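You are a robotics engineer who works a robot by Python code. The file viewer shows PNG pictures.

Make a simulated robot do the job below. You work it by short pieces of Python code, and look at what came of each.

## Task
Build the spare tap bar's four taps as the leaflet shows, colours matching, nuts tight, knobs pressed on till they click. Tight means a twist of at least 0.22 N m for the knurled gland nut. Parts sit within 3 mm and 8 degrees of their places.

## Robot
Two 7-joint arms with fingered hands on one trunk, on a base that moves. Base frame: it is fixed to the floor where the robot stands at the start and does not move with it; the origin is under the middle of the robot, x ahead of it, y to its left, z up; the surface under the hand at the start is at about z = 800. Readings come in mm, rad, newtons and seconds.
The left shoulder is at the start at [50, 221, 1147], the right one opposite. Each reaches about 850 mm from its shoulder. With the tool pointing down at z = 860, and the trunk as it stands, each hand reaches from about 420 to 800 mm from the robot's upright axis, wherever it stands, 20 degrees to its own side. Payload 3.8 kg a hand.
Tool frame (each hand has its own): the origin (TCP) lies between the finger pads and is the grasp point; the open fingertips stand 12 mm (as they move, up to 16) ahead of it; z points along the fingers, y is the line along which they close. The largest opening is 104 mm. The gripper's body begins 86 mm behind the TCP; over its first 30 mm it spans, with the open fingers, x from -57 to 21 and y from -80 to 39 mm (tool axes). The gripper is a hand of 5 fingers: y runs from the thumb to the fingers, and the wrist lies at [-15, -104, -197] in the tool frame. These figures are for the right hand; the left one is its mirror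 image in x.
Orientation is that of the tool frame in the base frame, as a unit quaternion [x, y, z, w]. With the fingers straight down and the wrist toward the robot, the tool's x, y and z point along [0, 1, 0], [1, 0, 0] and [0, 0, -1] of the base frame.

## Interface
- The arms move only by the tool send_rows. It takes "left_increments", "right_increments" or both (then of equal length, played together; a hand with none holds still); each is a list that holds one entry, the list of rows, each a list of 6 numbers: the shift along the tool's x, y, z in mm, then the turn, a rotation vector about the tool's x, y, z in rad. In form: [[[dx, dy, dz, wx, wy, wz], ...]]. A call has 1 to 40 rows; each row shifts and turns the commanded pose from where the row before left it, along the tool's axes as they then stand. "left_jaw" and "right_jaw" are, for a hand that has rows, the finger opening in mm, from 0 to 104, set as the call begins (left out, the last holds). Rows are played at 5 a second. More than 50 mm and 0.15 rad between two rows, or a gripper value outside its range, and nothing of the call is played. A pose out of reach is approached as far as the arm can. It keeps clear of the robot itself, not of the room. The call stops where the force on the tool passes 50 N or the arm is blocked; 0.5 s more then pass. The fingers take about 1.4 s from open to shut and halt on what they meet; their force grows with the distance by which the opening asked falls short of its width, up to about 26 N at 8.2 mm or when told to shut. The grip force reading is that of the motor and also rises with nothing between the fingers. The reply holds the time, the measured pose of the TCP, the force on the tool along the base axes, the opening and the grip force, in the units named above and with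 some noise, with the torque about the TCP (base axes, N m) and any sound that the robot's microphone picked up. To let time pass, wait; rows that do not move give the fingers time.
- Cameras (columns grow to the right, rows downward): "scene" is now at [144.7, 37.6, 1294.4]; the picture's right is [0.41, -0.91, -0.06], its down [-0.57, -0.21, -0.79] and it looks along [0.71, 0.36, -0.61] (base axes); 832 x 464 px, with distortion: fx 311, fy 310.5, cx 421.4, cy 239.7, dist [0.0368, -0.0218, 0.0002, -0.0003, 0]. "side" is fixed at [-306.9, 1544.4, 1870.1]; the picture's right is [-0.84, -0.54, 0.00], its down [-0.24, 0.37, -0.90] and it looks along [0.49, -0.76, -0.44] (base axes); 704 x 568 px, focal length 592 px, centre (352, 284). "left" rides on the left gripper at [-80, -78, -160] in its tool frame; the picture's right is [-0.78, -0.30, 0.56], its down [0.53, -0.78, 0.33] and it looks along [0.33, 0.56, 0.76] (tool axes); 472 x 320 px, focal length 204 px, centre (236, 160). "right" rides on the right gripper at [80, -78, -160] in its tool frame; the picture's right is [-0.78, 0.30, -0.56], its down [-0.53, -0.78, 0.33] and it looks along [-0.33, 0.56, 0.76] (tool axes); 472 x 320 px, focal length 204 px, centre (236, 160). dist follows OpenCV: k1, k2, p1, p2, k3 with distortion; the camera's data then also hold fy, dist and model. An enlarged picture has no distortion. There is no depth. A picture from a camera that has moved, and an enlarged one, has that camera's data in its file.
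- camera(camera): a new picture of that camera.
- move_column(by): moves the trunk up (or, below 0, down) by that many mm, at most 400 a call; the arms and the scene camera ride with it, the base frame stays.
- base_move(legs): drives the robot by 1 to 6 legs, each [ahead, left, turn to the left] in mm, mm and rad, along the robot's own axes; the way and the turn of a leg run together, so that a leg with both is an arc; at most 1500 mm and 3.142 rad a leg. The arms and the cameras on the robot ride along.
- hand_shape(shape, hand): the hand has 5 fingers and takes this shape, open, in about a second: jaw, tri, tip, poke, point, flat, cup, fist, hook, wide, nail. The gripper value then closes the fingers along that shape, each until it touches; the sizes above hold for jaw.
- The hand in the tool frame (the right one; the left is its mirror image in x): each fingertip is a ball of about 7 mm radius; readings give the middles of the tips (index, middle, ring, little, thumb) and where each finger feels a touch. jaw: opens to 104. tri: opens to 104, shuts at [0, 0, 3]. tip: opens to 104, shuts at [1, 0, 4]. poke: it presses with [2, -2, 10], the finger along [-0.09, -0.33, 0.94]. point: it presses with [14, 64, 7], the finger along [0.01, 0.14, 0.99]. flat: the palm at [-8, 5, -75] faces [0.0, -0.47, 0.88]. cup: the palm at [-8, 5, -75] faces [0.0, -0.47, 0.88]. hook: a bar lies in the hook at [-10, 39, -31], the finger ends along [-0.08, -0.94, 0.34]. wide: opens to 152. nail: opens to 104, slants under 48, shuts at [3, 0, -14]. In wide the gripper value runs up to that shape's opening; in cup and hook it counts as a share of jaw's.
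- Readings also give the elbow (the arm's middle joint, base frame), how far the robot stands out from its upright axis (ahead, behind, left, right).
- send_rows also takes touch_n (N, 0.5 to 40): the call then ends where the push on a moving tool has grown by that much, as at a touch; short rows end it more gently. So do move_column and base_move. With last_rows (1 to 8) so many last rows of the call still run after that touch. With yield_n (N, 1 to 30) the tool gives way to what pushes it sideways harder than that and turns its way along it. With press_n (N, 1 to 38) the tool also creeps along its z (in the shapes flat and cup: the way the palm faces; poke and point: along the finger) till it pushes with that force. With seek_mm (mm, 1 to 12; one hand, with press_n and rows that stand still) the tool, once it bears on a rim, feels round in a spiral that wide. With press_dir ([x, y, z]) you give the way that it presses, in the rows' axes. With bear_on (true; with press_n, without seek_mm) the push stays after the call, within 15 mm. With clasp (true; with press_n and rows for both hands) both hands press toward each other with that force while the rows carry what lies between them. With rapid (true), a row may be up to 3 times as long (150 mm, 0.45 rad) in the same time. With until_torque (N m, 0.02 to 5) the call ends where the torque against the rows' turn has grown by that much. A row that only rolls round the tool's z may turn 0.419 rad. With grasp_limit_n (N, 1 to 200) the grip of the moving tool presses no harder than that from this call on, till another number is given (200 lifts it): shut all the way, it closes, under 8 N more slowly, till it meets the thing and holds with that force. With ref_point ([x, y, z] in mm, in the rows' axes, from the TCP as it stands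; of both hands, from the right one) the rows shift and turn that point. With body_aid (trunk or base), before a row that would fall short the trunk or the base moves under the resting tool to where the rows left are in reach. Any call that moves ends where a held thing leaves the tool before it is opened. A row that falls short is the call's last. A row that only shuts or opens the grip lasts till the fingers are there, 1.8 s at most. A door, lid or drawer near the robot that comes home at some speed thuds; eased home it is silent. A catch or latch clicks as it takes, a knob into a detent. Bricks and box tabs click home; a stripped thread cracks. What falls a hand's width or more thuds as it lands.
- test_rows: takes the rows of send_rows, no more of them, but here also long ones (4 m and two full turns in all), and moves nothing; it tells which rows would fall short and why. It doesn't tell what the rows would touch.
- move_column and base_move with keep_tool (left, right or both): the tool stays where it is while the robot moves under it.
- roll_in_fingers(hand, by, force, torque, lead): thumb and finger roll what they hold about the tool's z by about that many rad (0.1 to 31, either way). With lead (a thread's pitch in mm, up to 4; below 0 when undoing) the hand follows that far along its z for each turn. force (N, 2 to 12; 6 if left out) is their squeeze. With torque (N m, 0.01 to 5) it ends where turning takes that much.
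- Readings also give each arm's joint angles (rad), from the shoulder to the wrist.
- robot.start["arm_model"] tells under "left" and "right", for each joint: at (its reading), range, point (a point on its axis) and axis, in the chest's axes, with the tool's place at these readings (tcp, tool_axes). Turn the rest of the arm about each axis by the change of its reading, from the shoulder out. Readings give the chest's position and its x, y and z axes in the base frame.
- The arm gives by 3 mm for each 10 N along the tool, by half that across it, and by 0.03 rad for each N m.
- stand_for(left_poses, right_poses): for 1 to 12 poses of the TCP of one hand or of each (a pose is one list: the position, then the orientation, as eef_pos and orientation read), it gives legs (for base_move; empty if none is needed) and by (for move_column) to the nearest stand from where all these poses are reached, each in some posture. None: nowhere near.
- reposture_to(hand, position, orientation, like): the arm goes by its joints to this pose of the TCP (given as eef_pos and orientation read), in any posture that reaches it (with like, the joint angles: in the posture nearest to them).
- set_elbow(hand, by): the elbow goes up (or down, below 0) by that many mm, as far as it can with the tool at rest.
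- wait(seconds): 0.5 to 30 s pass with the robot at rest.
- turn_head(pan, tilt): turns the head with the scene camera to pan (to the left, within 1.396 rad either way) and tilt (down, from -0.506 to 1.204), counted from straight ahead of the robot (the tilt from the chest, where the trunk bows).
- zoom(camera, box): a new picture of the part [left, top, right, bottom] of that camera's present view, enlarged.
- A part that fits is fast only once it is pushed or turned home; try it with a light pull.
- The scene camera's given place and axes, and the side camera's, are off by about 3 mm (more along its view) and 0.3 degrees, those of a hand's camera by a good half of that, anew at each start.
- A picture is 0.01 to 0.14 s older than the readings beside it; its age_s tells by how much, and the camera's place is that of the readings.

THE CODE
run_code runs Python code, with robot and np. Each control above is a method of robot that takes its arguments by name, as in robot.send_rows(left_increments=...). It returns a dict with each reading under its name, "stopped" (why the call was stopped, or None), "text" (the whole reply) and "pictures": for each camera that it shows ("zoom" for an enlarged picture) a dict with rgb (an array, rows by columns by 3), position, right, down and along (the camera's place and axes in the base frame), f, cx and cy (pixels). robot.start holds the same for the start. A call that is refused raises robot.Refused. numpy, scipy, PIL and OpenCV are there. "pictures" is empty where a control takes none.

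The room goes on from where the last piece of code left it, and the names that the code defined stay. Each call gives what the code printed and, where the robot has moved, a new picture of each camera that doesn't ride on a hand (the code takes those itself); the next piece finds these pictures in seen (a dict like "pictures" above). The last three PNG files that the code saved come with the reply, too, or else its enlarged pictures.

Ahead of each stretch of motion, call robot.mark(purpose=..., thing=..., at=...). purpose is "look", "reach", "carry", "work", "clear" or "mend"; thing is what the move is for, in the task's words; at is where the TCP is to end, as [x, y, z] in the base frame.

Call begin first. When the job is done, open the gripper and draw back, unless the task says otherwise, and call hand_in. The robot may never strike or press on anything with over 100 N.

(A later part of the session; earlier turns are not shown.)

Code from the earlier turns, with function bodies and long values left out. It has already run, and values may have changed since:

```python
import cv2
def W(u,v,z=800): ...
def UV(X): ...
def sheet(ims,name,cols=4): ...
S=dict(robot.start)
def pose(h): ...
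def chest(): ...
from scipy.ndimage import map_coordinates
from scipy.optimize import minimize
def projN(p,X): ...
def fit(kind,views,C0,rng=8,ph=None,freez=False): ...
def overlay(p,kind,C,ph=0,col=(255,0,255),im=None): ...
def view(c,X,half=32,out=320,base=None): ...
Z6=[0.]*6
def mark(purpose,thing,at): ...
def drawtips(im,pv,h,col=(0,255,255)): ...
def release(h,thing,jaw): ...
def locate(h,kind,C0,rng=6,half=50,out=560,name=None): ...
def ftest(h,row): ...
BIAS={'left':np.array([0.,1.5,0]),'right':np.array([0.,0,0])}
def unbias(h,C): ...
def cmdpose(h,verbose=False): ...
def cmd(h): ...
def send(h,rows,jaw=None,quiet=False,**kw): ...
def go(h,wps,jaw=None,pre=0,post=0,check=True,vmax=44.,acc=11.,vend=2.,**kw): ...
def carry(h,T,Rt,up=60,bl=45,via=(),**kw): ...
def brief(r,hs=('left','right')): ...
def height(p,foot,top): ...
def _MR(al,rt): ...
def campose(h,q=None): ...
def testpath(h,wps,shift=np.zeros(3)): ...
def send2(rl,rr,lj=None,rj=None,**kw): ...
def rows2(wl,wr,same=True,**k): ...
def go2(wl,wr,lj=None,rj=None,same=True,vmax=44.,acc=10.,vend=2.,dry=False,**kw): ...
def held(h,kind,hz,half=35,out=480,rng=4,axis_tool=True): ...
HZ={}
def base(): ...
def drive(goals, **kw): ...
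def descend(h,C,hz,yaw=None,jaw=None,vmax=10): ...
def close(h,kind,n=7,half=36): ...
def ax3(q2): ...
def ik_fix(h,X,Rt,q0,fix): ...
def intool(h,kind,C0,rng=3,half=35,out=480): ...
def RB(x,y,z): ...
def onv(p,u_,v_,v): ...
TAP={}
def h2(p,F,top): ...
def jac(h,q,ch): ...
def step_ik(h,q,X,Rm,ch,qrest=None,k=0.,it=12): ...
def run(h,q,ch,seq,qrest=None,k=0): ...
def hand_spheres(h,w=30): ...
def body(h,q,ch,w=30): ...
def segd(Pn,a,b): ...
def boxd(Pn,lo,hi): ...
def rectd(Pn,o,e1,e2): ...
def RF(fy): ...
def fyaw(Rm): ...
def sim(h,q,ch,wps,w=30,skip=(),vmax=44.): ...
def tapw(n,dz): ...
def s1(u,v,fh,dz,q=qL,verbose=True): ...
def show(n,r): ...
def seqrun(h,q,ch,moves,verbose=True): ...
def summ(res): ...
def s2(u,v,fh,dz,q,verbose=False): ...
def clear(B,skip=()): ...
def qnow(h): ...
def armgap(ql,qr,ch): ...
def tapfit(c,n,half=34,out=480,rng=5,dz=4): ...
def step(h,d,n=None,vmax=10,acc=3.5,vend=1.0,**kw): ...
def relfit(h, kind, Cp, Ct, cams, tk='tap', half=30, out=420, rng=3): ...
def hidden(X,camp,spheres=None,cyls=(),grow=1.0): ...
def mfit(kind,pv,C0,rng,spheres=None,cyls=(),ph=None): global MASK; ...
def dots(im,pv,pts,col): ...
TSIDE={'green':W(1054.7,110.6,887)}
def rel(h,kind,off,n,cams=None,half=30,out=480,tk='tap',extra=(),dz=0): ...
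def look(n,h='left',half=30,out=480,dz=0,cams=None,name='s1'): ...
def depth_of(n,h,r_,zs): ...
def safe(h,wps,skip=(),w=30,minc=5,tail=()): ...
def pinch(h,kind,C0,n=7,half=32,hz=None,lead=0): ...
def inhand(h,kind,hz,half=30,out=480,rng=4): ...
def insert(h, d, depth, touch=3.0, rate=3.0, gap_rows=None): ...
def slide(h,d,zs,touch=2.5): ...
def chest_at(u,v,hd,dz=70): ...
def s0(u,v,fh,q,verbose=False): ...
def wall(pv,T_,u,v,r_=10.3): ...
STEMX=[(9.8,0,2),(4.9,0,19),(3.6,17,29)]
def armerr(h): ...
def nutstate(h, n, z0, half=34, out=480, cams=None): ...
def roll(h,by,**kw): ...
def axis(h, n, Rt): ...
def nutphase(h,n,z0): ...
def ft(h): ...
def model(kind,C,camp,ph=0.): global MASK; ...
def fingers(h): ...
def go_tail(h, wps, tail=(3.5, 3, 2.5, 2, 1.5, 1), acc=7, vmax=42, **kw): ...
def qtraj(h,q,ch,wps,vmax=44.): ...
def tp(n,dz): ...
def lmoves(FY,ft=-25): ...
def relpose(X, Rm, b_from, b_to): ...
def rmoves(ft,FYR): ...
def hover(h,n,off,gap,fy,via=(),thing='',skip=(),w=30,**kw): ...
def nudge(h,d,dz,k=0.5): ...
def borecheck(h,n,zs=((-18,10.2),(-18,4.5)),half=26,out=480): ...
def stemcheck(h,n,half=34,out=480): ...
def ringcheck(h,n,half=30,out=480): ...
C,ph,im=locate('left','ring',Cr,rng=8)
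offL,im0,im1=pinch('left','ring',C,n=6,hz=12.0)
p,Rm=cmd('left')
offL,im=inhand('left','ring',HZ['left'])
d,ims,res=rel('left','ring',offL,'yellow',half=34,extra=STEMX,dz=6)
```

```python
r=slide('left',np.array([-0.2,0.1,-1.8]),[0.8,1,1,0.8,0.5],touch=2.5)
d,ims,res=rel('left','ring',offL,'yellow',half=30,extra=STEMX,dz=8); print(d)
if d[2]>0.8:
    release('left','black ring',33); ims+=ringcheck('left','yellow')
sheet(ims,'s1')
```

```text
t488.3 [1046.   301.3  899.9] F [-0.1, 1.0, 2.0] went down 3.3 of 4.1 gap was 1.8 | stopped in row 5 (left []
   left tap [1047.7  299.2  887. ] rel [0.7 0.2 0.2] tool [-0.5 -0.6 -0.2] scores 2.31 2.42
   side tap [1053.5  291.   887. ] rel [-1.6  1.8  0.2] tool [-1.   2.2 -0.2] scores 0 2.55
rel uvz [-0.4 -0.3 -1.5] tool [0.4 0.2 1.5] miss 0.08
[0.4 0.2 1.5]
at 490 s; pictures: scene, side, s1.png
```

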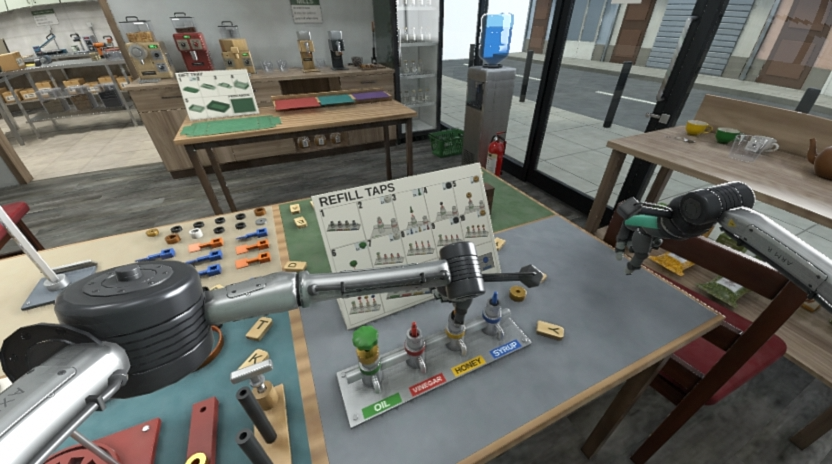

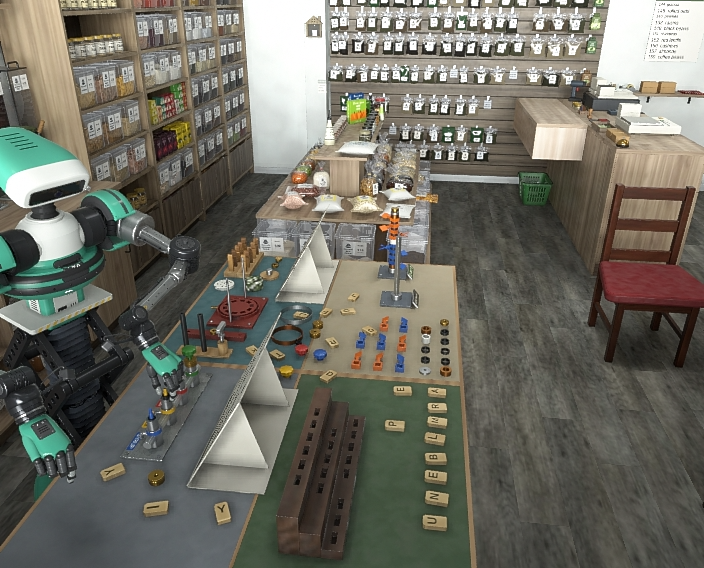

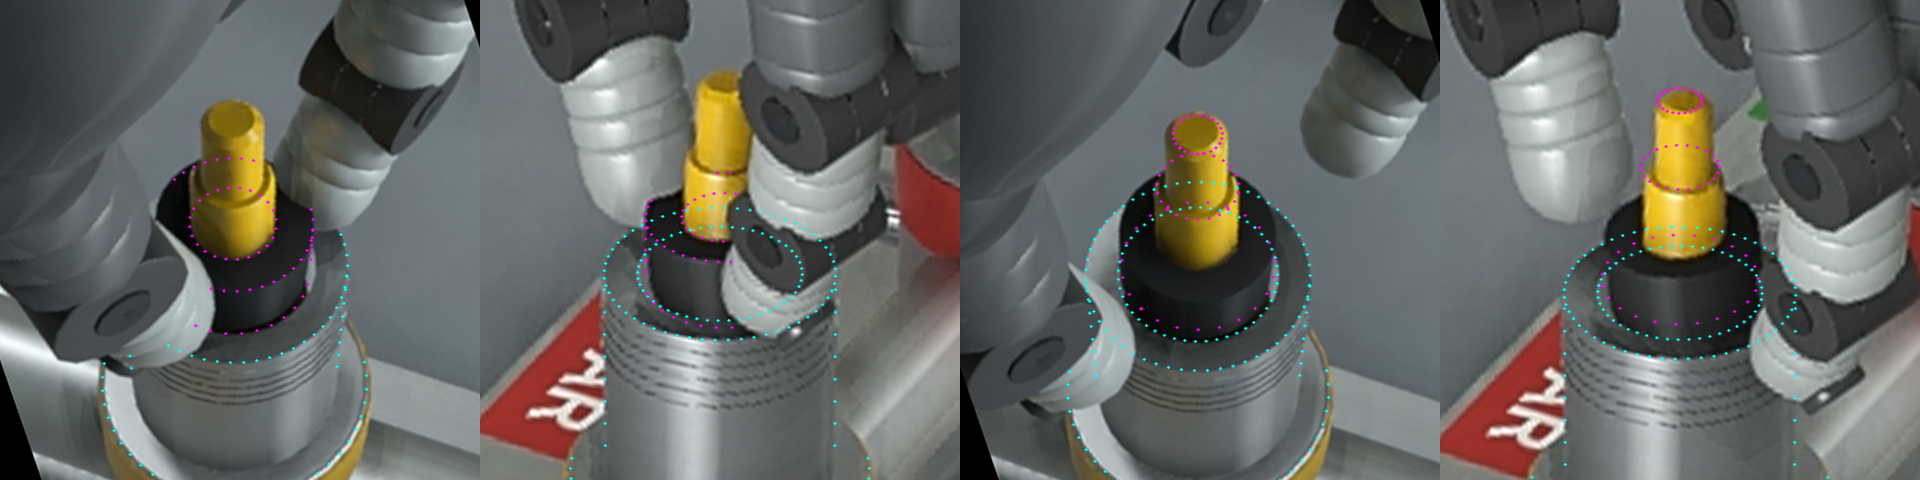

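```python
ims=[]
for c in('left','side','scene','right'):
    X=(TSIDE['yellow'] if c=='side' else TAP['yellow'])+[0,0,6]
    try: ims.append(view(c,X,21,560)['rgb'])
    except Exception as e: print(c,e)
sheet(ims,'s1',cols=2)
pc,Rm=campose('left'); off=Rm.inv().apply(TAP['yellow']-pc)
d,ims,res=rel('left','ring',off,'yellow',half=26,extra=STEMX,dz=8,out=600); print(d); sheet(ims,'s2'); print(S['left_force'],S['left_fingertips'],S['left_touch'])
```

```text
left tap [1047.3  299.5  887. ] rel [0.5 0.2 0. ] tool [-0.4 -0.4 -0. ] scores 2.1 2.28
   side tap [1053.5  291.   887. ] rel [-1.   1.1  0. ] tool [-0.6  1.4  0. ] scores 0 2.07
rel uvz [-0.2 -0.1 -1.1] tool [0.2 0.2 1.1] miss 0.1
[0.2 0.2 1.1]
[0.6, -0.4, -0.3] [[0.8, 23.9, 3.9], [9.1, -3.0, -49.5], [24.9, -7.4, -55.5], [37.1, -7.8, -62.3], [0.3, -25.2, 2.8]] [[0.3, 6.1, 5.3], None, None, None, [-0.1, -11.9, 3.5]]
at 490 s; pictures: s1.png, s2.png
```

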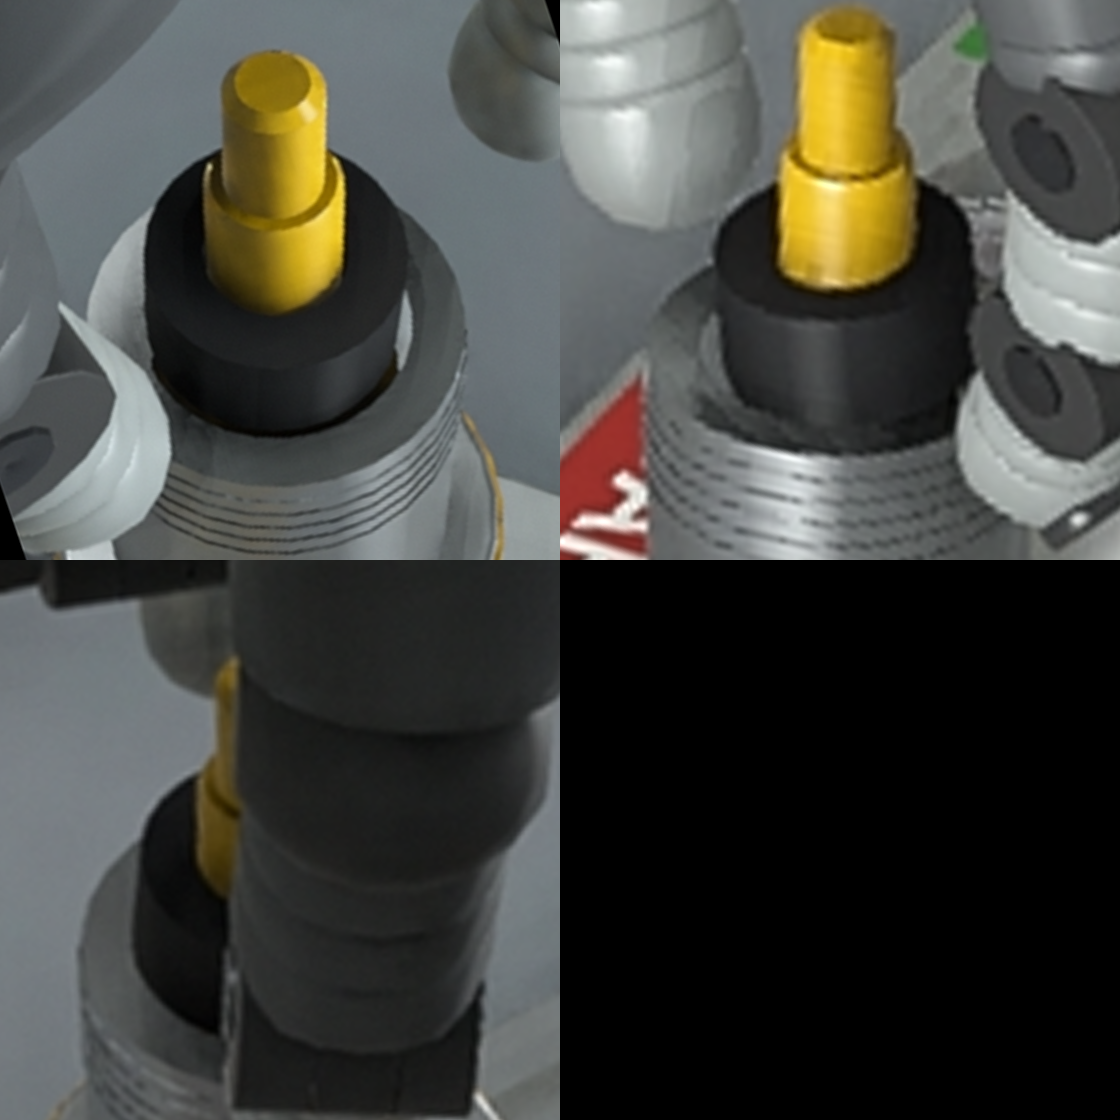

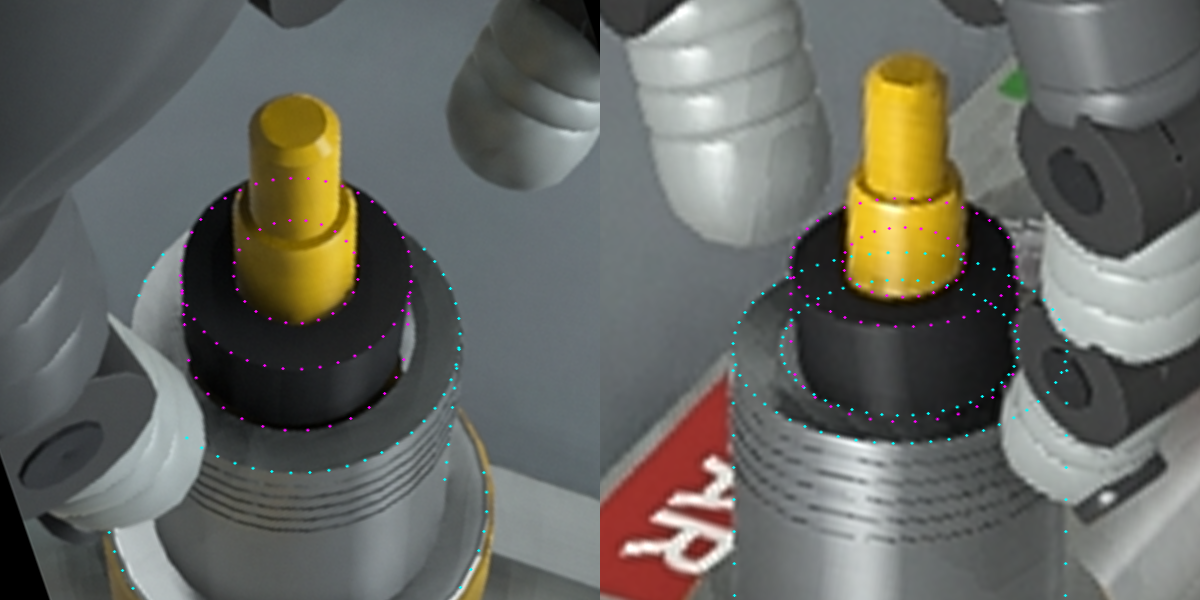

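```python
p=pose('left')[0]; mark('mend','black ring',p+pose('left')[1].apply([-1.3,0,0]))
send('left',[Z6],jaw=0,grasp_limit_n=4)
send('left',[[-0.8,0,0,0,0,0],[-0.5,0,0,0,0,0]])
pc,Rm=campose('left'); off=Rm.inv().apply(TAP['yellow']-[0,0,1]-pc)
d,ims,res=rel('left','ring',off,'yellow',half=26,extra=STEMX,dz=8,out=600); print(d); sheet(ims,'s2'); print(S['left_force'],S['left_fingertips'],S['left_touch'])
```

```text
t492.0 left [1045.8  301.6  898.8] err  yaw 155.1 tilt 0.0 F [0.4, -0.2, 0.0] w 11.4 g 4.3 stop None
t492.9 left [1045.2  301.9  899.7] err  yaw 155.2 tilt 0.0 F [-1.0, 0.5, -0.7] w 11.3 g 4.2 stop None
   left tap [1046.7  298.5  887. ] rel [ 0.6  0.8 -1. ] tool [-1.  -0.2  1. ] scores 1.98 1.76
   side tap [1053.5  291.   887. ] rel [-0.   1.4 -1. ] tool [-1.3  0.6  1. ] scores 0 2.3
rel uvz [ 0.3  0.7 -1.5] tool [-0.8 -0.   1.5] miss 0.05
[-0.8 -0.   1.5]
[-1.0, 0.5, -0.7] [[-1.5, 11.0, 4.1], [9.6, -3.6, -55.2], [25.3, -6.3, -61.8], [37.1, -7.1, -68.2], [-0.1, -18.5, 3.3]] [[0.0, 5.2, 4.1], None, None, None, [0.4, -12.4, 3.3]]
at 493 s; pictures: scene, side, s2.png
```

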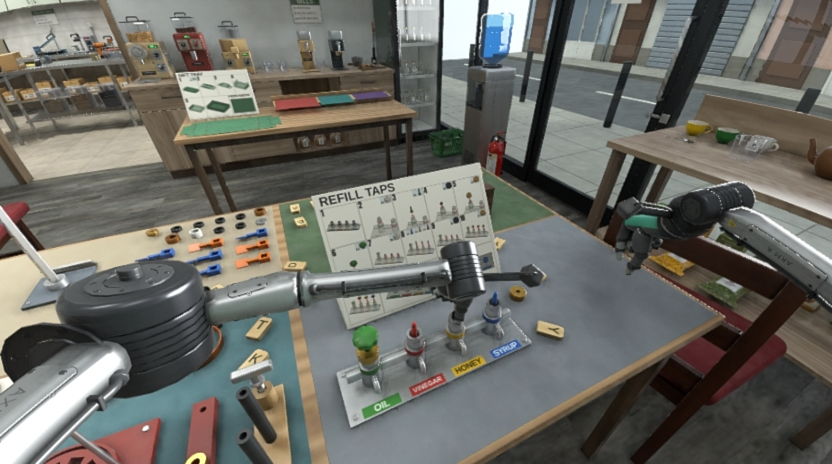

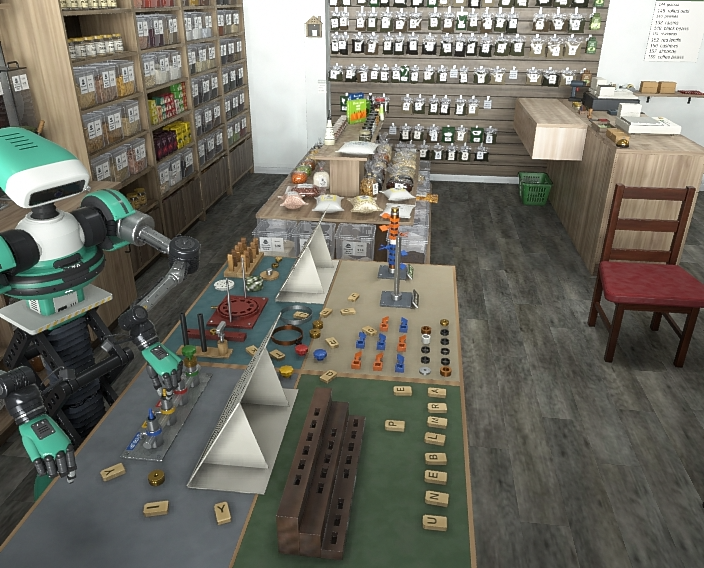

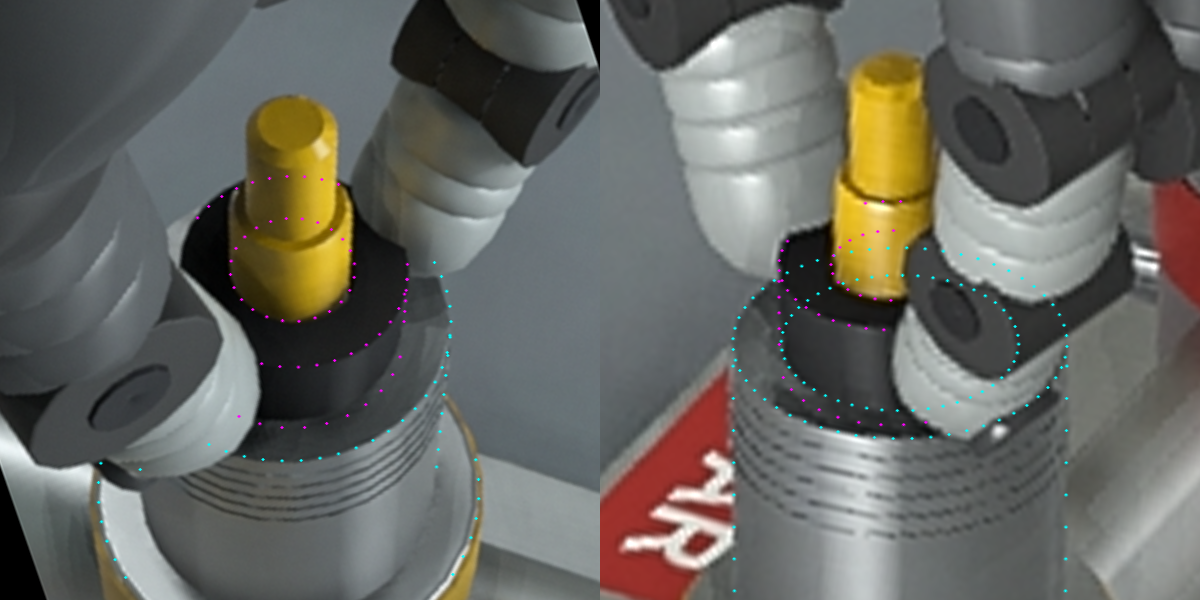

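```python
release('left','black ring',33); sheet(ringcheck('left','yellow'),'s1')
```

```text
at 494 s; pictures: scene, side, s1.png
```

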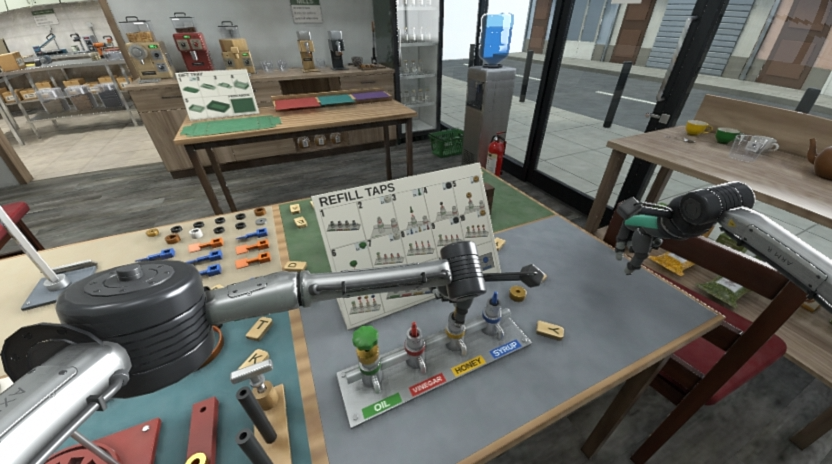

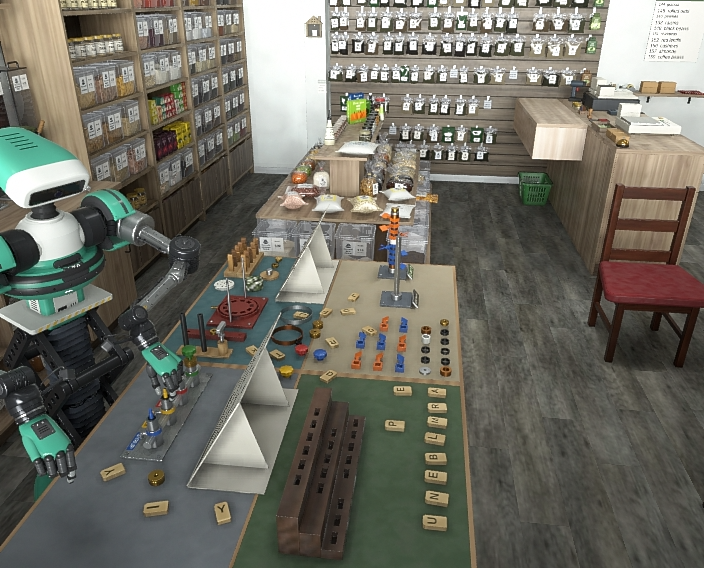

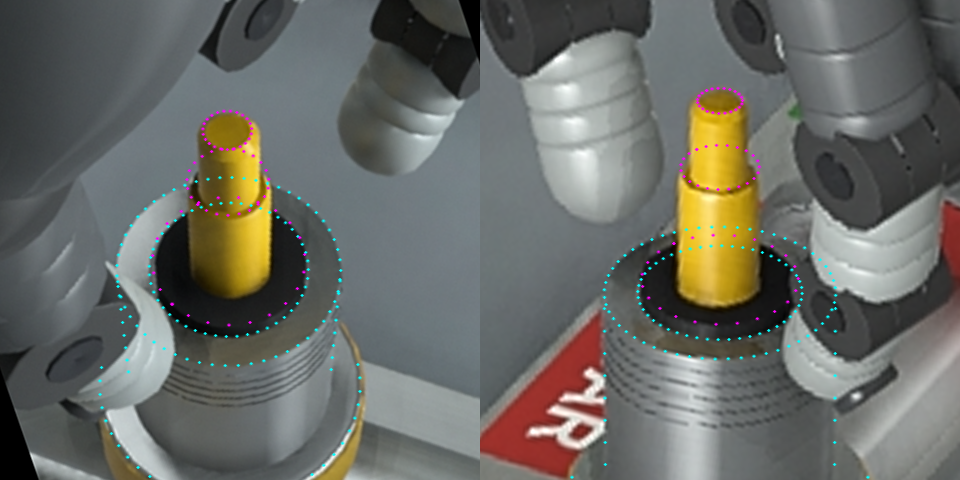

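```python
p,Rm=cmd('left'); Cr=W(783,-156.5,800)
pv=view('side',W(835,-205,808),90,700)
def circfit(pv,c0,r0,z,rng=14):
    g=cv2.GaussianBlur(pv['rgb'].astype(np.float32),(0,0),1.2); red=g[...,0]-g[...,2]
    t=np.linspace(0,2*np.pi,90,endpoint=False)
    def sc(x):
        X=W(x[0],x[1],z)+np.c_[x[2]*np.cos(t),x[2]*np.sin(t),0*t]; q=projN(pv,X)
        return -np.mean(map_coordinates(red,[q[:,1],q[:,0]],order=1,mode='nearest'))
    best=min(((sc((c0[0]+a,c0[1]+b,r0+c)),(c0[0]+a,c0[1]+b,r0+c)) for a in range(-rng,rng+1,2) for b in range(-rng,rng+1,2) for c in range(-8,9,2)))
    x=minimize(sc,best[1],method='Nelder-Mead').x; return x,dots(pv['rgb'].copy(),pv,W(x[0],x[1],z)+np.c_[x[2]*np.cos(t),x[2]*np.sin(t),0*t],(0,255,255))
x,im=circfit(pv,(835,-212),54,807,rng=20); print(x)
Ck,ph,s_=fit('ring',[pv],W(787,-165,800),9); print('ring in side',UV(Ck),s_,'dir',np.degrees(np.arctan2(x[1]-UV(Ck)[1],x[0]-UV(Ck)[0])),np.hypot(x[1]-UV(Ck)[1],x[0]-UV(Ck)[0]))
sheet([im,overlay(pv,'ring',Ck,ph)],'s1')
for f in(25,35,45,55):
    wps=[(p+[0,0,92],Rm,55),(W(985,40,1000),RF((f-25)/2-5),110),(Cr+W(10,10,160),RF(f),70),(Cr+[0,0,48],RF(f))]
    q,r=sim('left',qnow('left'),chest(),wps,w=33,skip=('yellow',)); show(str(f),r)
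    q,r=sim('left',q,chest(),[(Cr+[0,0,13],RF(f))],w=33); show('   down',r)
```

```text
[ 839.4 -217.4   54.5]
ring in side [ 785.3 -161.9  800. ] 2.8372798574080806 dir -45.68586694037805 77.55576651591224
   25 err 0.0 mg 0.45 j 4 q2 1.14 (43, 'rk', 5) [1135.0, -311.0, 1152.0]
      down err 0.0 mg 0.97 j 6 q2 0.97 (31, 'nC', 11) [1133.0, -299.0, 1139.0]
   35 err 0.0 mg 0.43 j 6 q2 1.09 (40, 'rk', 5) [1128.0, -296.0, 1149.0]
      down err 0.0 mg 0.85 j 6 q2 0.91 (28, 'nC', 1) [1127.0, -284.0, 1135.0]
   45 err 0.0 mg 0.38 j 6 q2 1.04 (36, 'rk', 5) [1121.0, -278.0, 1145.0]
      down err 0.0 mg 0.74 j 6 q2 0.85 (26, 'nC', 1) [1121.0, -265.0, 1131.0]
   55 err 0.0 mg 0.31 j 6 q2 1.0 (33, 'rk', 5) [1115.0, -257.0, 1141.0]
      down err 0.0 mg 0.65 j 6 q2 0.77 (23, 'rk', 6) [1116.0, -244.0, 1126.0]
at 494 s; pictures: scene, side, s1.png
```

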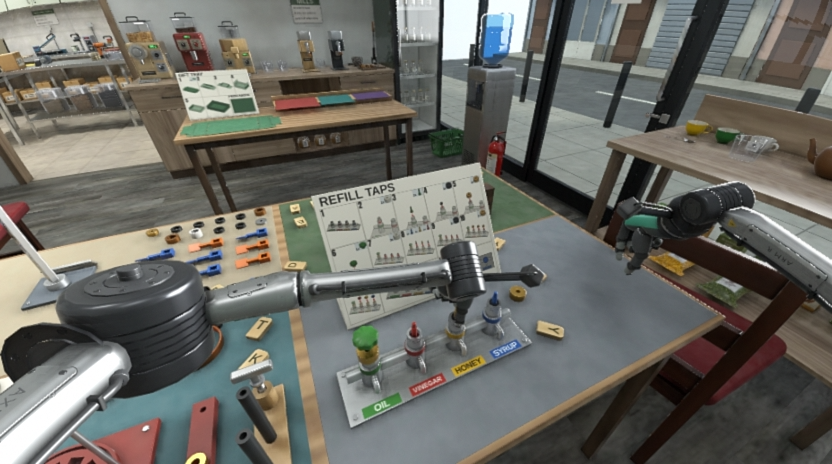

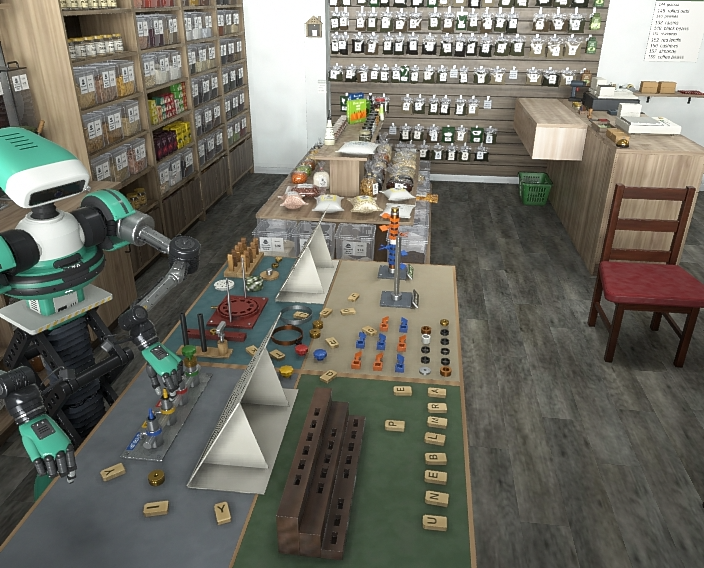

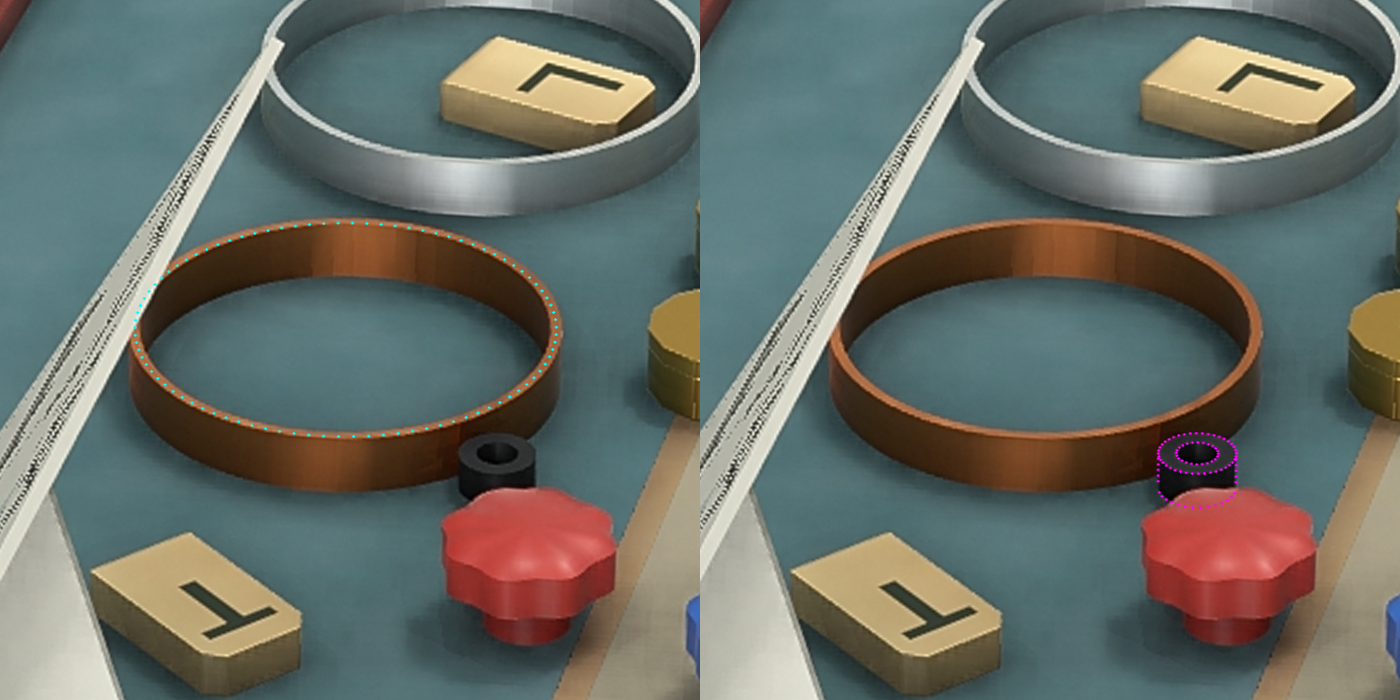

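```python
f=50
wps=[(p+[0,0,92],Rm,55),(W(985,40,1000),RF(0),110),(Cr+W(10,10,160),RF(f),70),(Cr+[0,0,48],RF(f))]
safe('left',wps,w=33,skip=('yellow',)); mark('reach','black ring',Cr+[0,0,13]); go('left',wps,jaw=32)
C,ph,im=locate('left','ring',Cr,rng=8)
sheet([im],'s1')
```

```text
sim err 0.0 mg 0.4 j 6 q2 1.04 (34, 'rk', 5) [1118.0, -268.0, 1143.0]
t499.1 left [ 782.6 -157.2  846.1] err [-0.4 -0.7 -1.9] yaw -130.2 tilt 0.3 F [0.3, 0.2, -0.1] w 31.7 g 0.1 stop None
seen ring [ 780.2 -156.3  800. ] phase -24.3 score 2.15 vs guess [-2.8  0.2]
at 499 s; pictures: scene, side, s1.png
```

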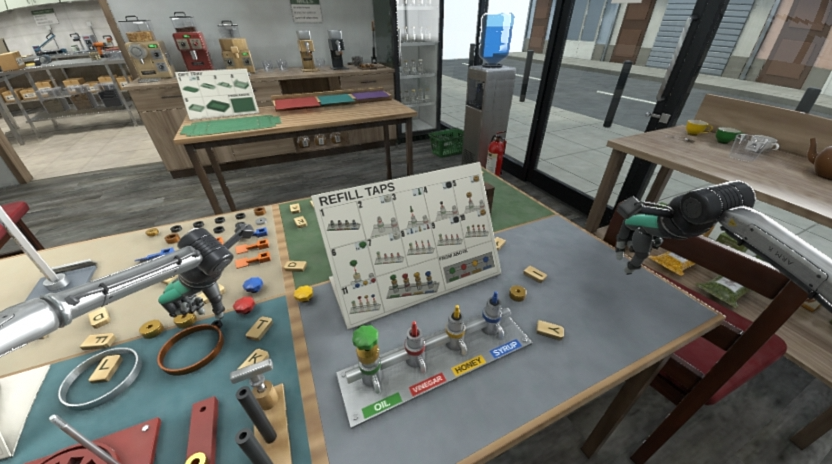

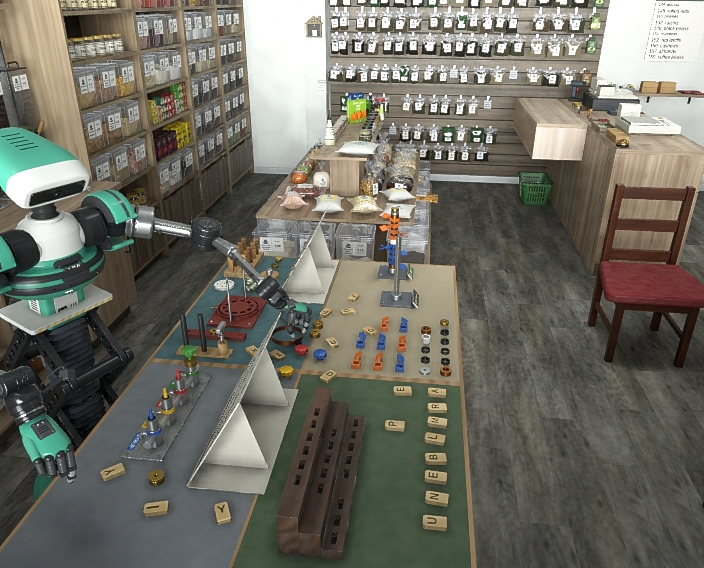

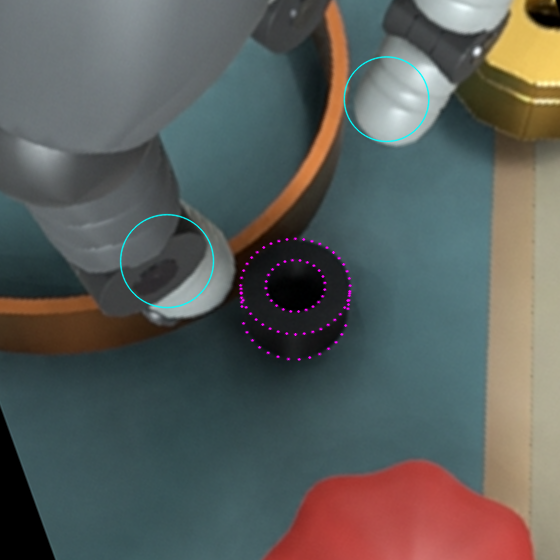

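```python
pv=view('left',C+W(25,-20,10),70,600); x,im=circfit(pv,(UV(C)[0]+50,UV(C)[1]-41),54.5,816,rng=8); dirn=np.degrees(np.arctan2(x[1]-UV(C)[1],x[0]-UV(C)[0])); print(x,dirn,np.hypot(x[1]-UV(C)[1],x[0]-UV(C)[0]))
def down(h,C,hz,fy=None,touch=None,vmax=10,jaw=None,adj=(-0.8,1.3,0)):
    p,Rm=cmd(h); Rt=Rm if fy is None else RF(fy); G=C-Rt.apply(BIAS[h]-np.array(adj)); kw={} if touch is None else dict(touch_n=touch)
    return go(h,[(np.r_[G[:2],max(p[2]-8,G[2]+hz+1)],Rt,6),(G+[0,0,hz],Rt)],vmax=vmax,acc=3.5,vend=1.5,check=False,jaw=jaw,**kw)
if abs(dirn+40)<9:
    r=down('left',C,13.2,touch=3,vmax=8)
    if not r['stopped']:
        offL,im0,im1=pinch('left','ring',C,n=6,hz=12.9); print(HZ)
        sheet([cv2.resize(im,(480,480)),im0,im1],'s1')
else: sheet([im],'s1')
```

```text
[ 830.2 -196.5   53.7] -38.81212726730125 64.23934798954343
t501.0 left [ 779.9 -155.9  812.6] err  yaw -130.3 tilt 0.2 F [0.3, -0.4, 0.4] w 31.7 g 0.1 stop None
before [ 1.6  1.5 12.5] score 1.67 corr [ 1.7 -0.2] -0.3
t502.7 left [ 782.8 -156.1  812.9] err  yaw -130.2 tilt 0.3 F [0.5, -0.4, -0.1] w 16.0 g 5.6 stop None
held ring uvz [ 782.  -162.3  799.6] tool [ 2.5  4.1 12.5] score 1.46 touch [[-1.4, 8.6, 3.7], [-0.5, -9.9, 3.0]]
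tips [-1.4, 13.7, 3.5] [-0.3, -15.4, 3.1]
{'left': np.float64(12.541368292097332), 'right': np.float64(34.121706503887026)}
at 503 s; pictures: scene, side, s1.png
```

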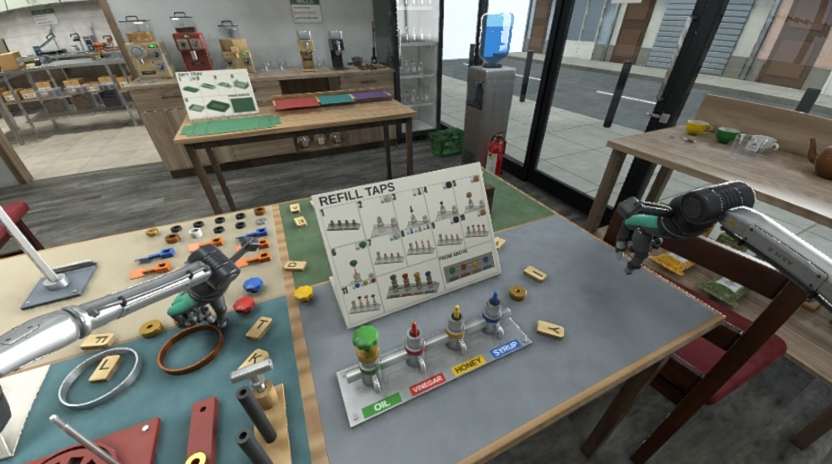

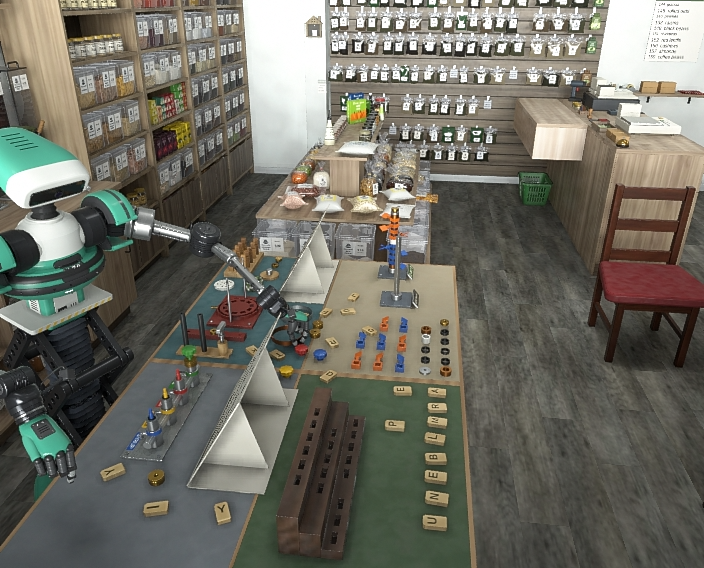

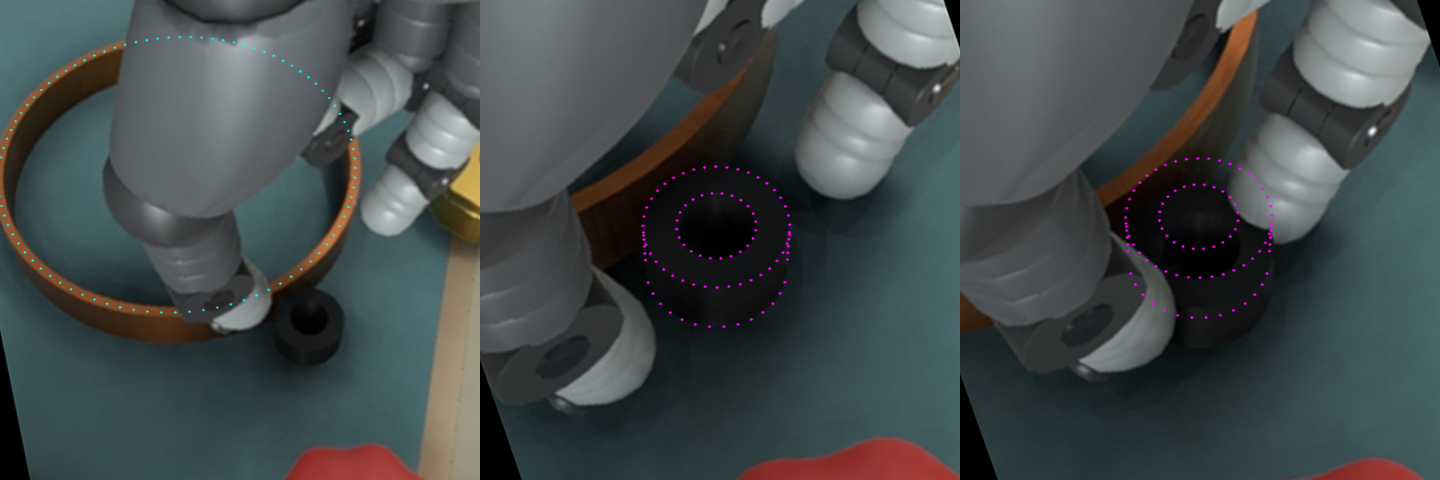

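```python
q_=robot.camera(camera='left')['pictures']['left']; pc,Rc=campose('left',q_); C0=pc+Rc.apply([-0.5,0.5,HZ['left']])
pv=view('left',C0+[0,0,11],30,520,base=q_); pv['rgb']=np.clip(255*(pv['rgb']/255.)**0.45,0,255).astype(np.uint8)
Cc,ph,s_,pts=mfit('ring',pv,C0,2,fingers('left')); offL=Rc.inv().apply(Cc-pc); print(offL,s_)
sheet([dots(pv['rgb'].copy(),pv,pts,(255,0,255))],'s1')
```

```text
[-1.   1.  12.5] 1.798461910486348
at 503 s; pictures: s1.png
```

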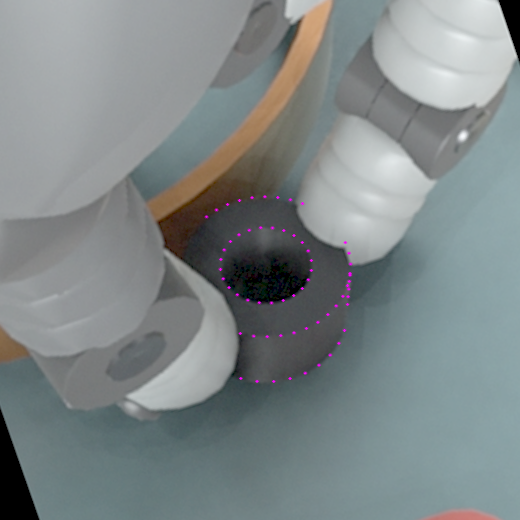

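```python
p,Rm=cmd('left'); offL=np.array([-0.8,0.6,12.6]); HZ['left']=12.6
hover('left','red',offL,33.5,-25,via=[(p+Rm.apply([-3,0,-22]),Rm,10),(p+W(10,15,165),RF(40),70),(W(985,50,1000),RF(-10),110),(tp('red',103),RF(-25),45)],thing='black ring')
offL,im=inhand('left','ring',HZ['left'])
d,ims,res=rel('left','ring',offL,'red',half=42,extra=STEMX); print(d,armerr('left')); sheet(ims,'s1')
```

```text
sim err 0.0 mg 0.43 j 4 q2 1.08 (24, 'rk', 5) [1100.0, -176.0, 1150.0]
t508.5 left [1046.9  208.4  933.9] err [-1.5 -0.4  0.8] yaw 155.0 tilt 0.3 F [0.2, -0.3, -0.5] w 15.6 g 6.1 stop None
in hand ring [-0.9  1.2 12.6] 2.76
   left tap [1049.3  209.   887. ] rel [-1.6  0.1 33.5] tool [  0.5   1.5 -33.5] scores 2.5 2.77
   side tap [1054.2  200.9  887. ] rel [-1.9  0.  33.5] tool [  0.6   1.8 -33.5] scores 0 3.39
rel uvz [-1.7 -0.  33.3] tool [  0.6   1.6 -33.3] miss 0.15
[  0.6   1.6 -33.3] [ 1.   0.4 -0.4]
at 509 s; pictures: scene, side, s1.png
```

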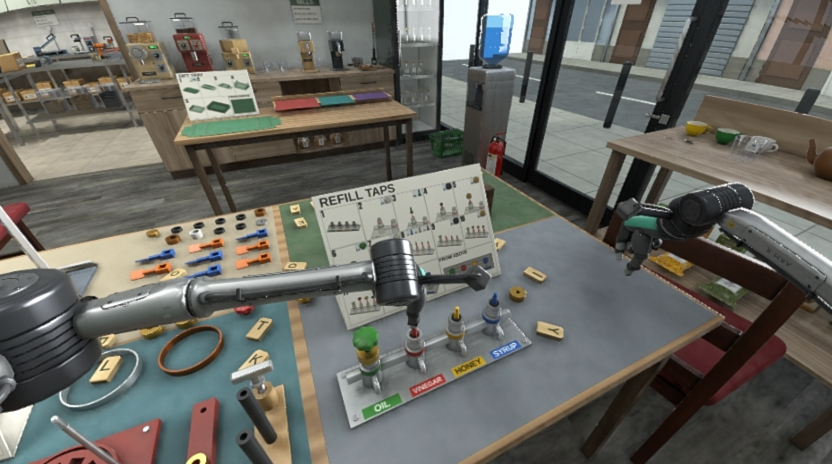

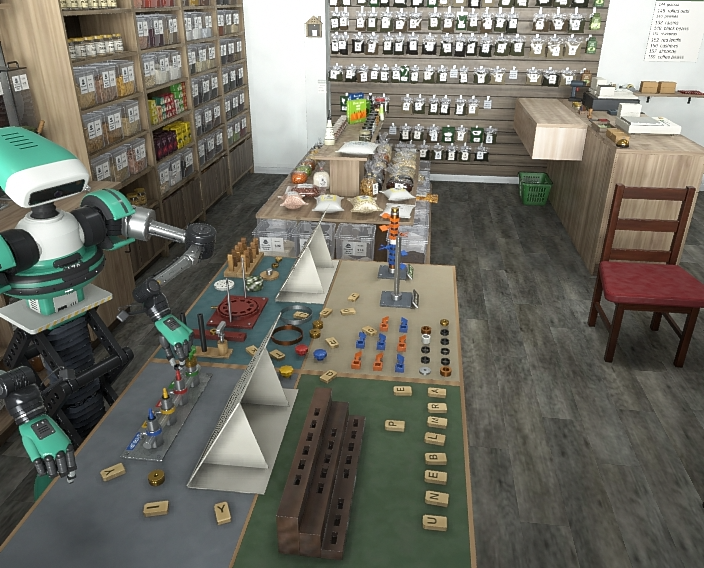

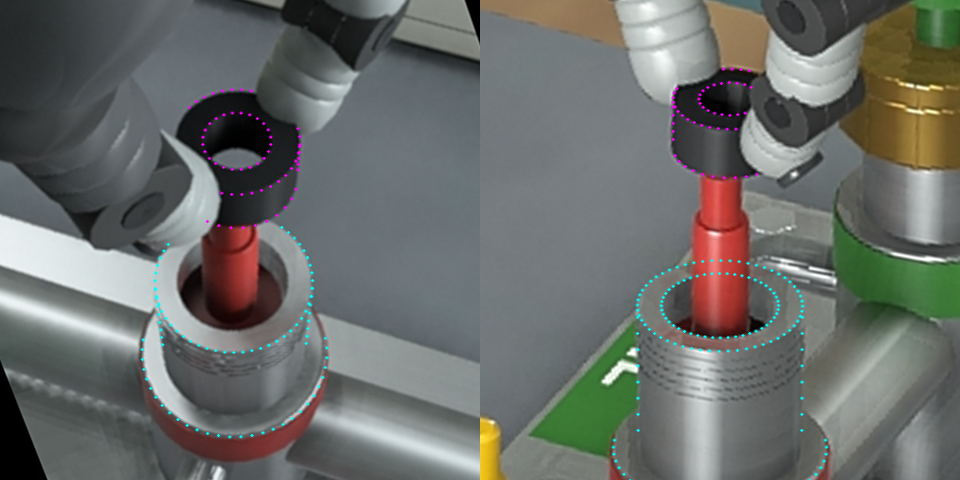

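```python
r=slide('left',np.array([0.1,1.5,-33.3]),[1.2,1.8,2.5,2.8,2.5,1.5,1.2,1.2,1.5,2.5,3.5,4,3,2],touch=2.5)
d,ims,res=rel('left','ring',offL,'red',half=30,extra=STEMX,dz=6); print(d,armerr('left')); sheet(ims,'s1')
```

```text
t511.9 [1048.1  207.8  901.1] F [0.4, -0.2, 0.5] went down 32.8 of 31.2 gap was 33.3 |  []
   left tap [1048.5  209.7  887. ] rel [ 1.7 -0.1  2.6] tool [-0.7 -1.5 -2.6] scores 2.33 2.33
   side tap [1054.2  200.9  887. ] rel [-0.6  1.6  2.6] tool [-1.2  1.3 -2.6] scores 0 2.56
rel uvz [ 0.6 -0.5  0.9] tool [ 0.2 -0.7 -0.9] miss 0.12
[ 0.2 -0.7 -0.9] [-0.  -0.2  0.4]
at 512 s; pictures: scene, side, s1.png
```

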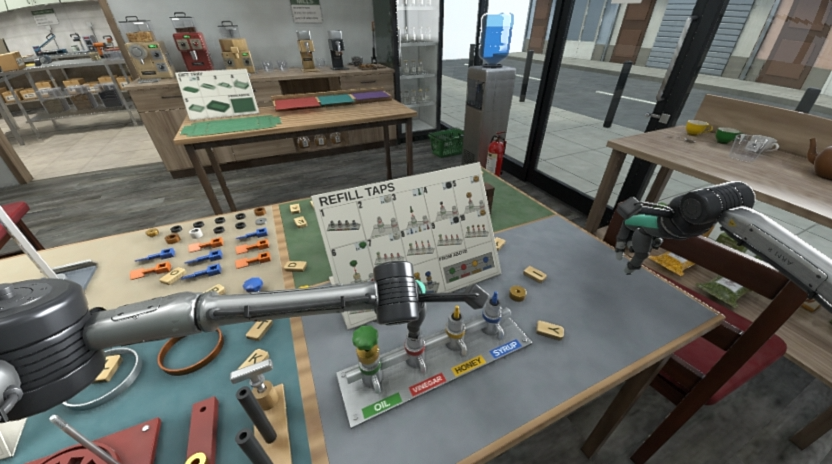

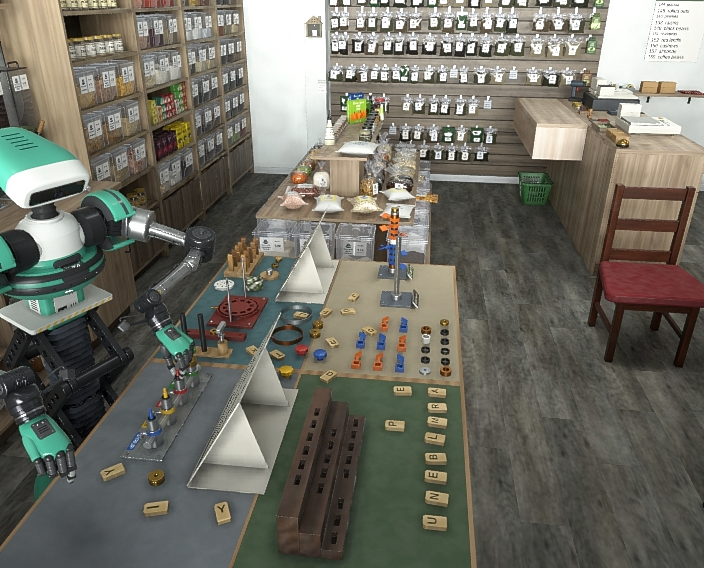

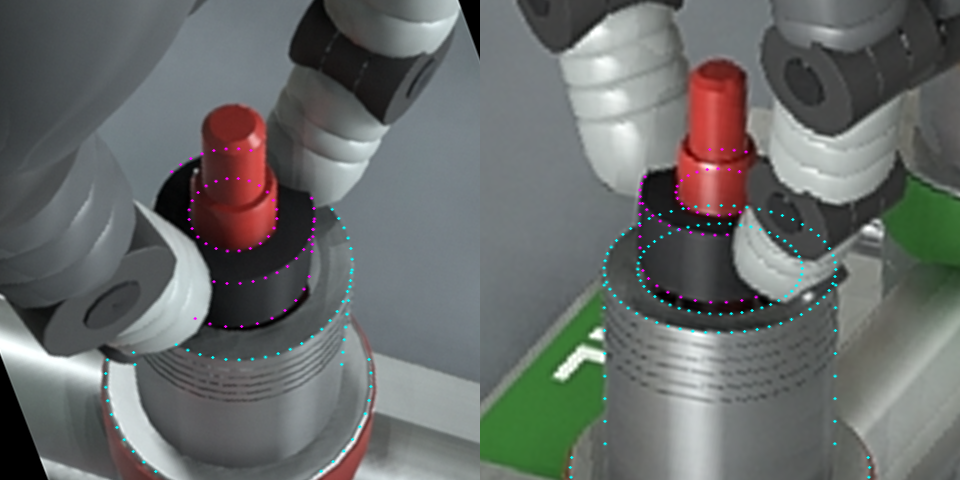

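```python
r=slide('left',np.array([0.35,-0.7,-0.9]),[0.0,0.3,0.8,0.9,0.8,0.5],touch=2.5)
d,ims,res=rel('left','ring',offL,'red',half=26,extra=STEMX,dz=8,out=560); print(d); sheet(ims,'s1')
```

```text
t513.2 [1048.7  210.3  901.3] F [0.7, -0.4, 2.2] went down -0.2 of 3.3 gap was 0.9 |  []
   left tap [1048.2  210.2  887. ] rel [1.1 0.1 0.3] tool [-0.6 -0.9 -0.3] scores 2.0 1.52
   side tap [1054.2  200.9  887. ] rel [-0.3  0.9  0.3] tool [-0.7  0.7 -0.3] scores 0 1.96
rel uvz [ 0.4 -0.1 -0.7] tool [-0.  -0.4  0.7] miss 0.16
[-0.  -0.4  0.7]
at 513 s; pictures: scene, side, s1.png
```

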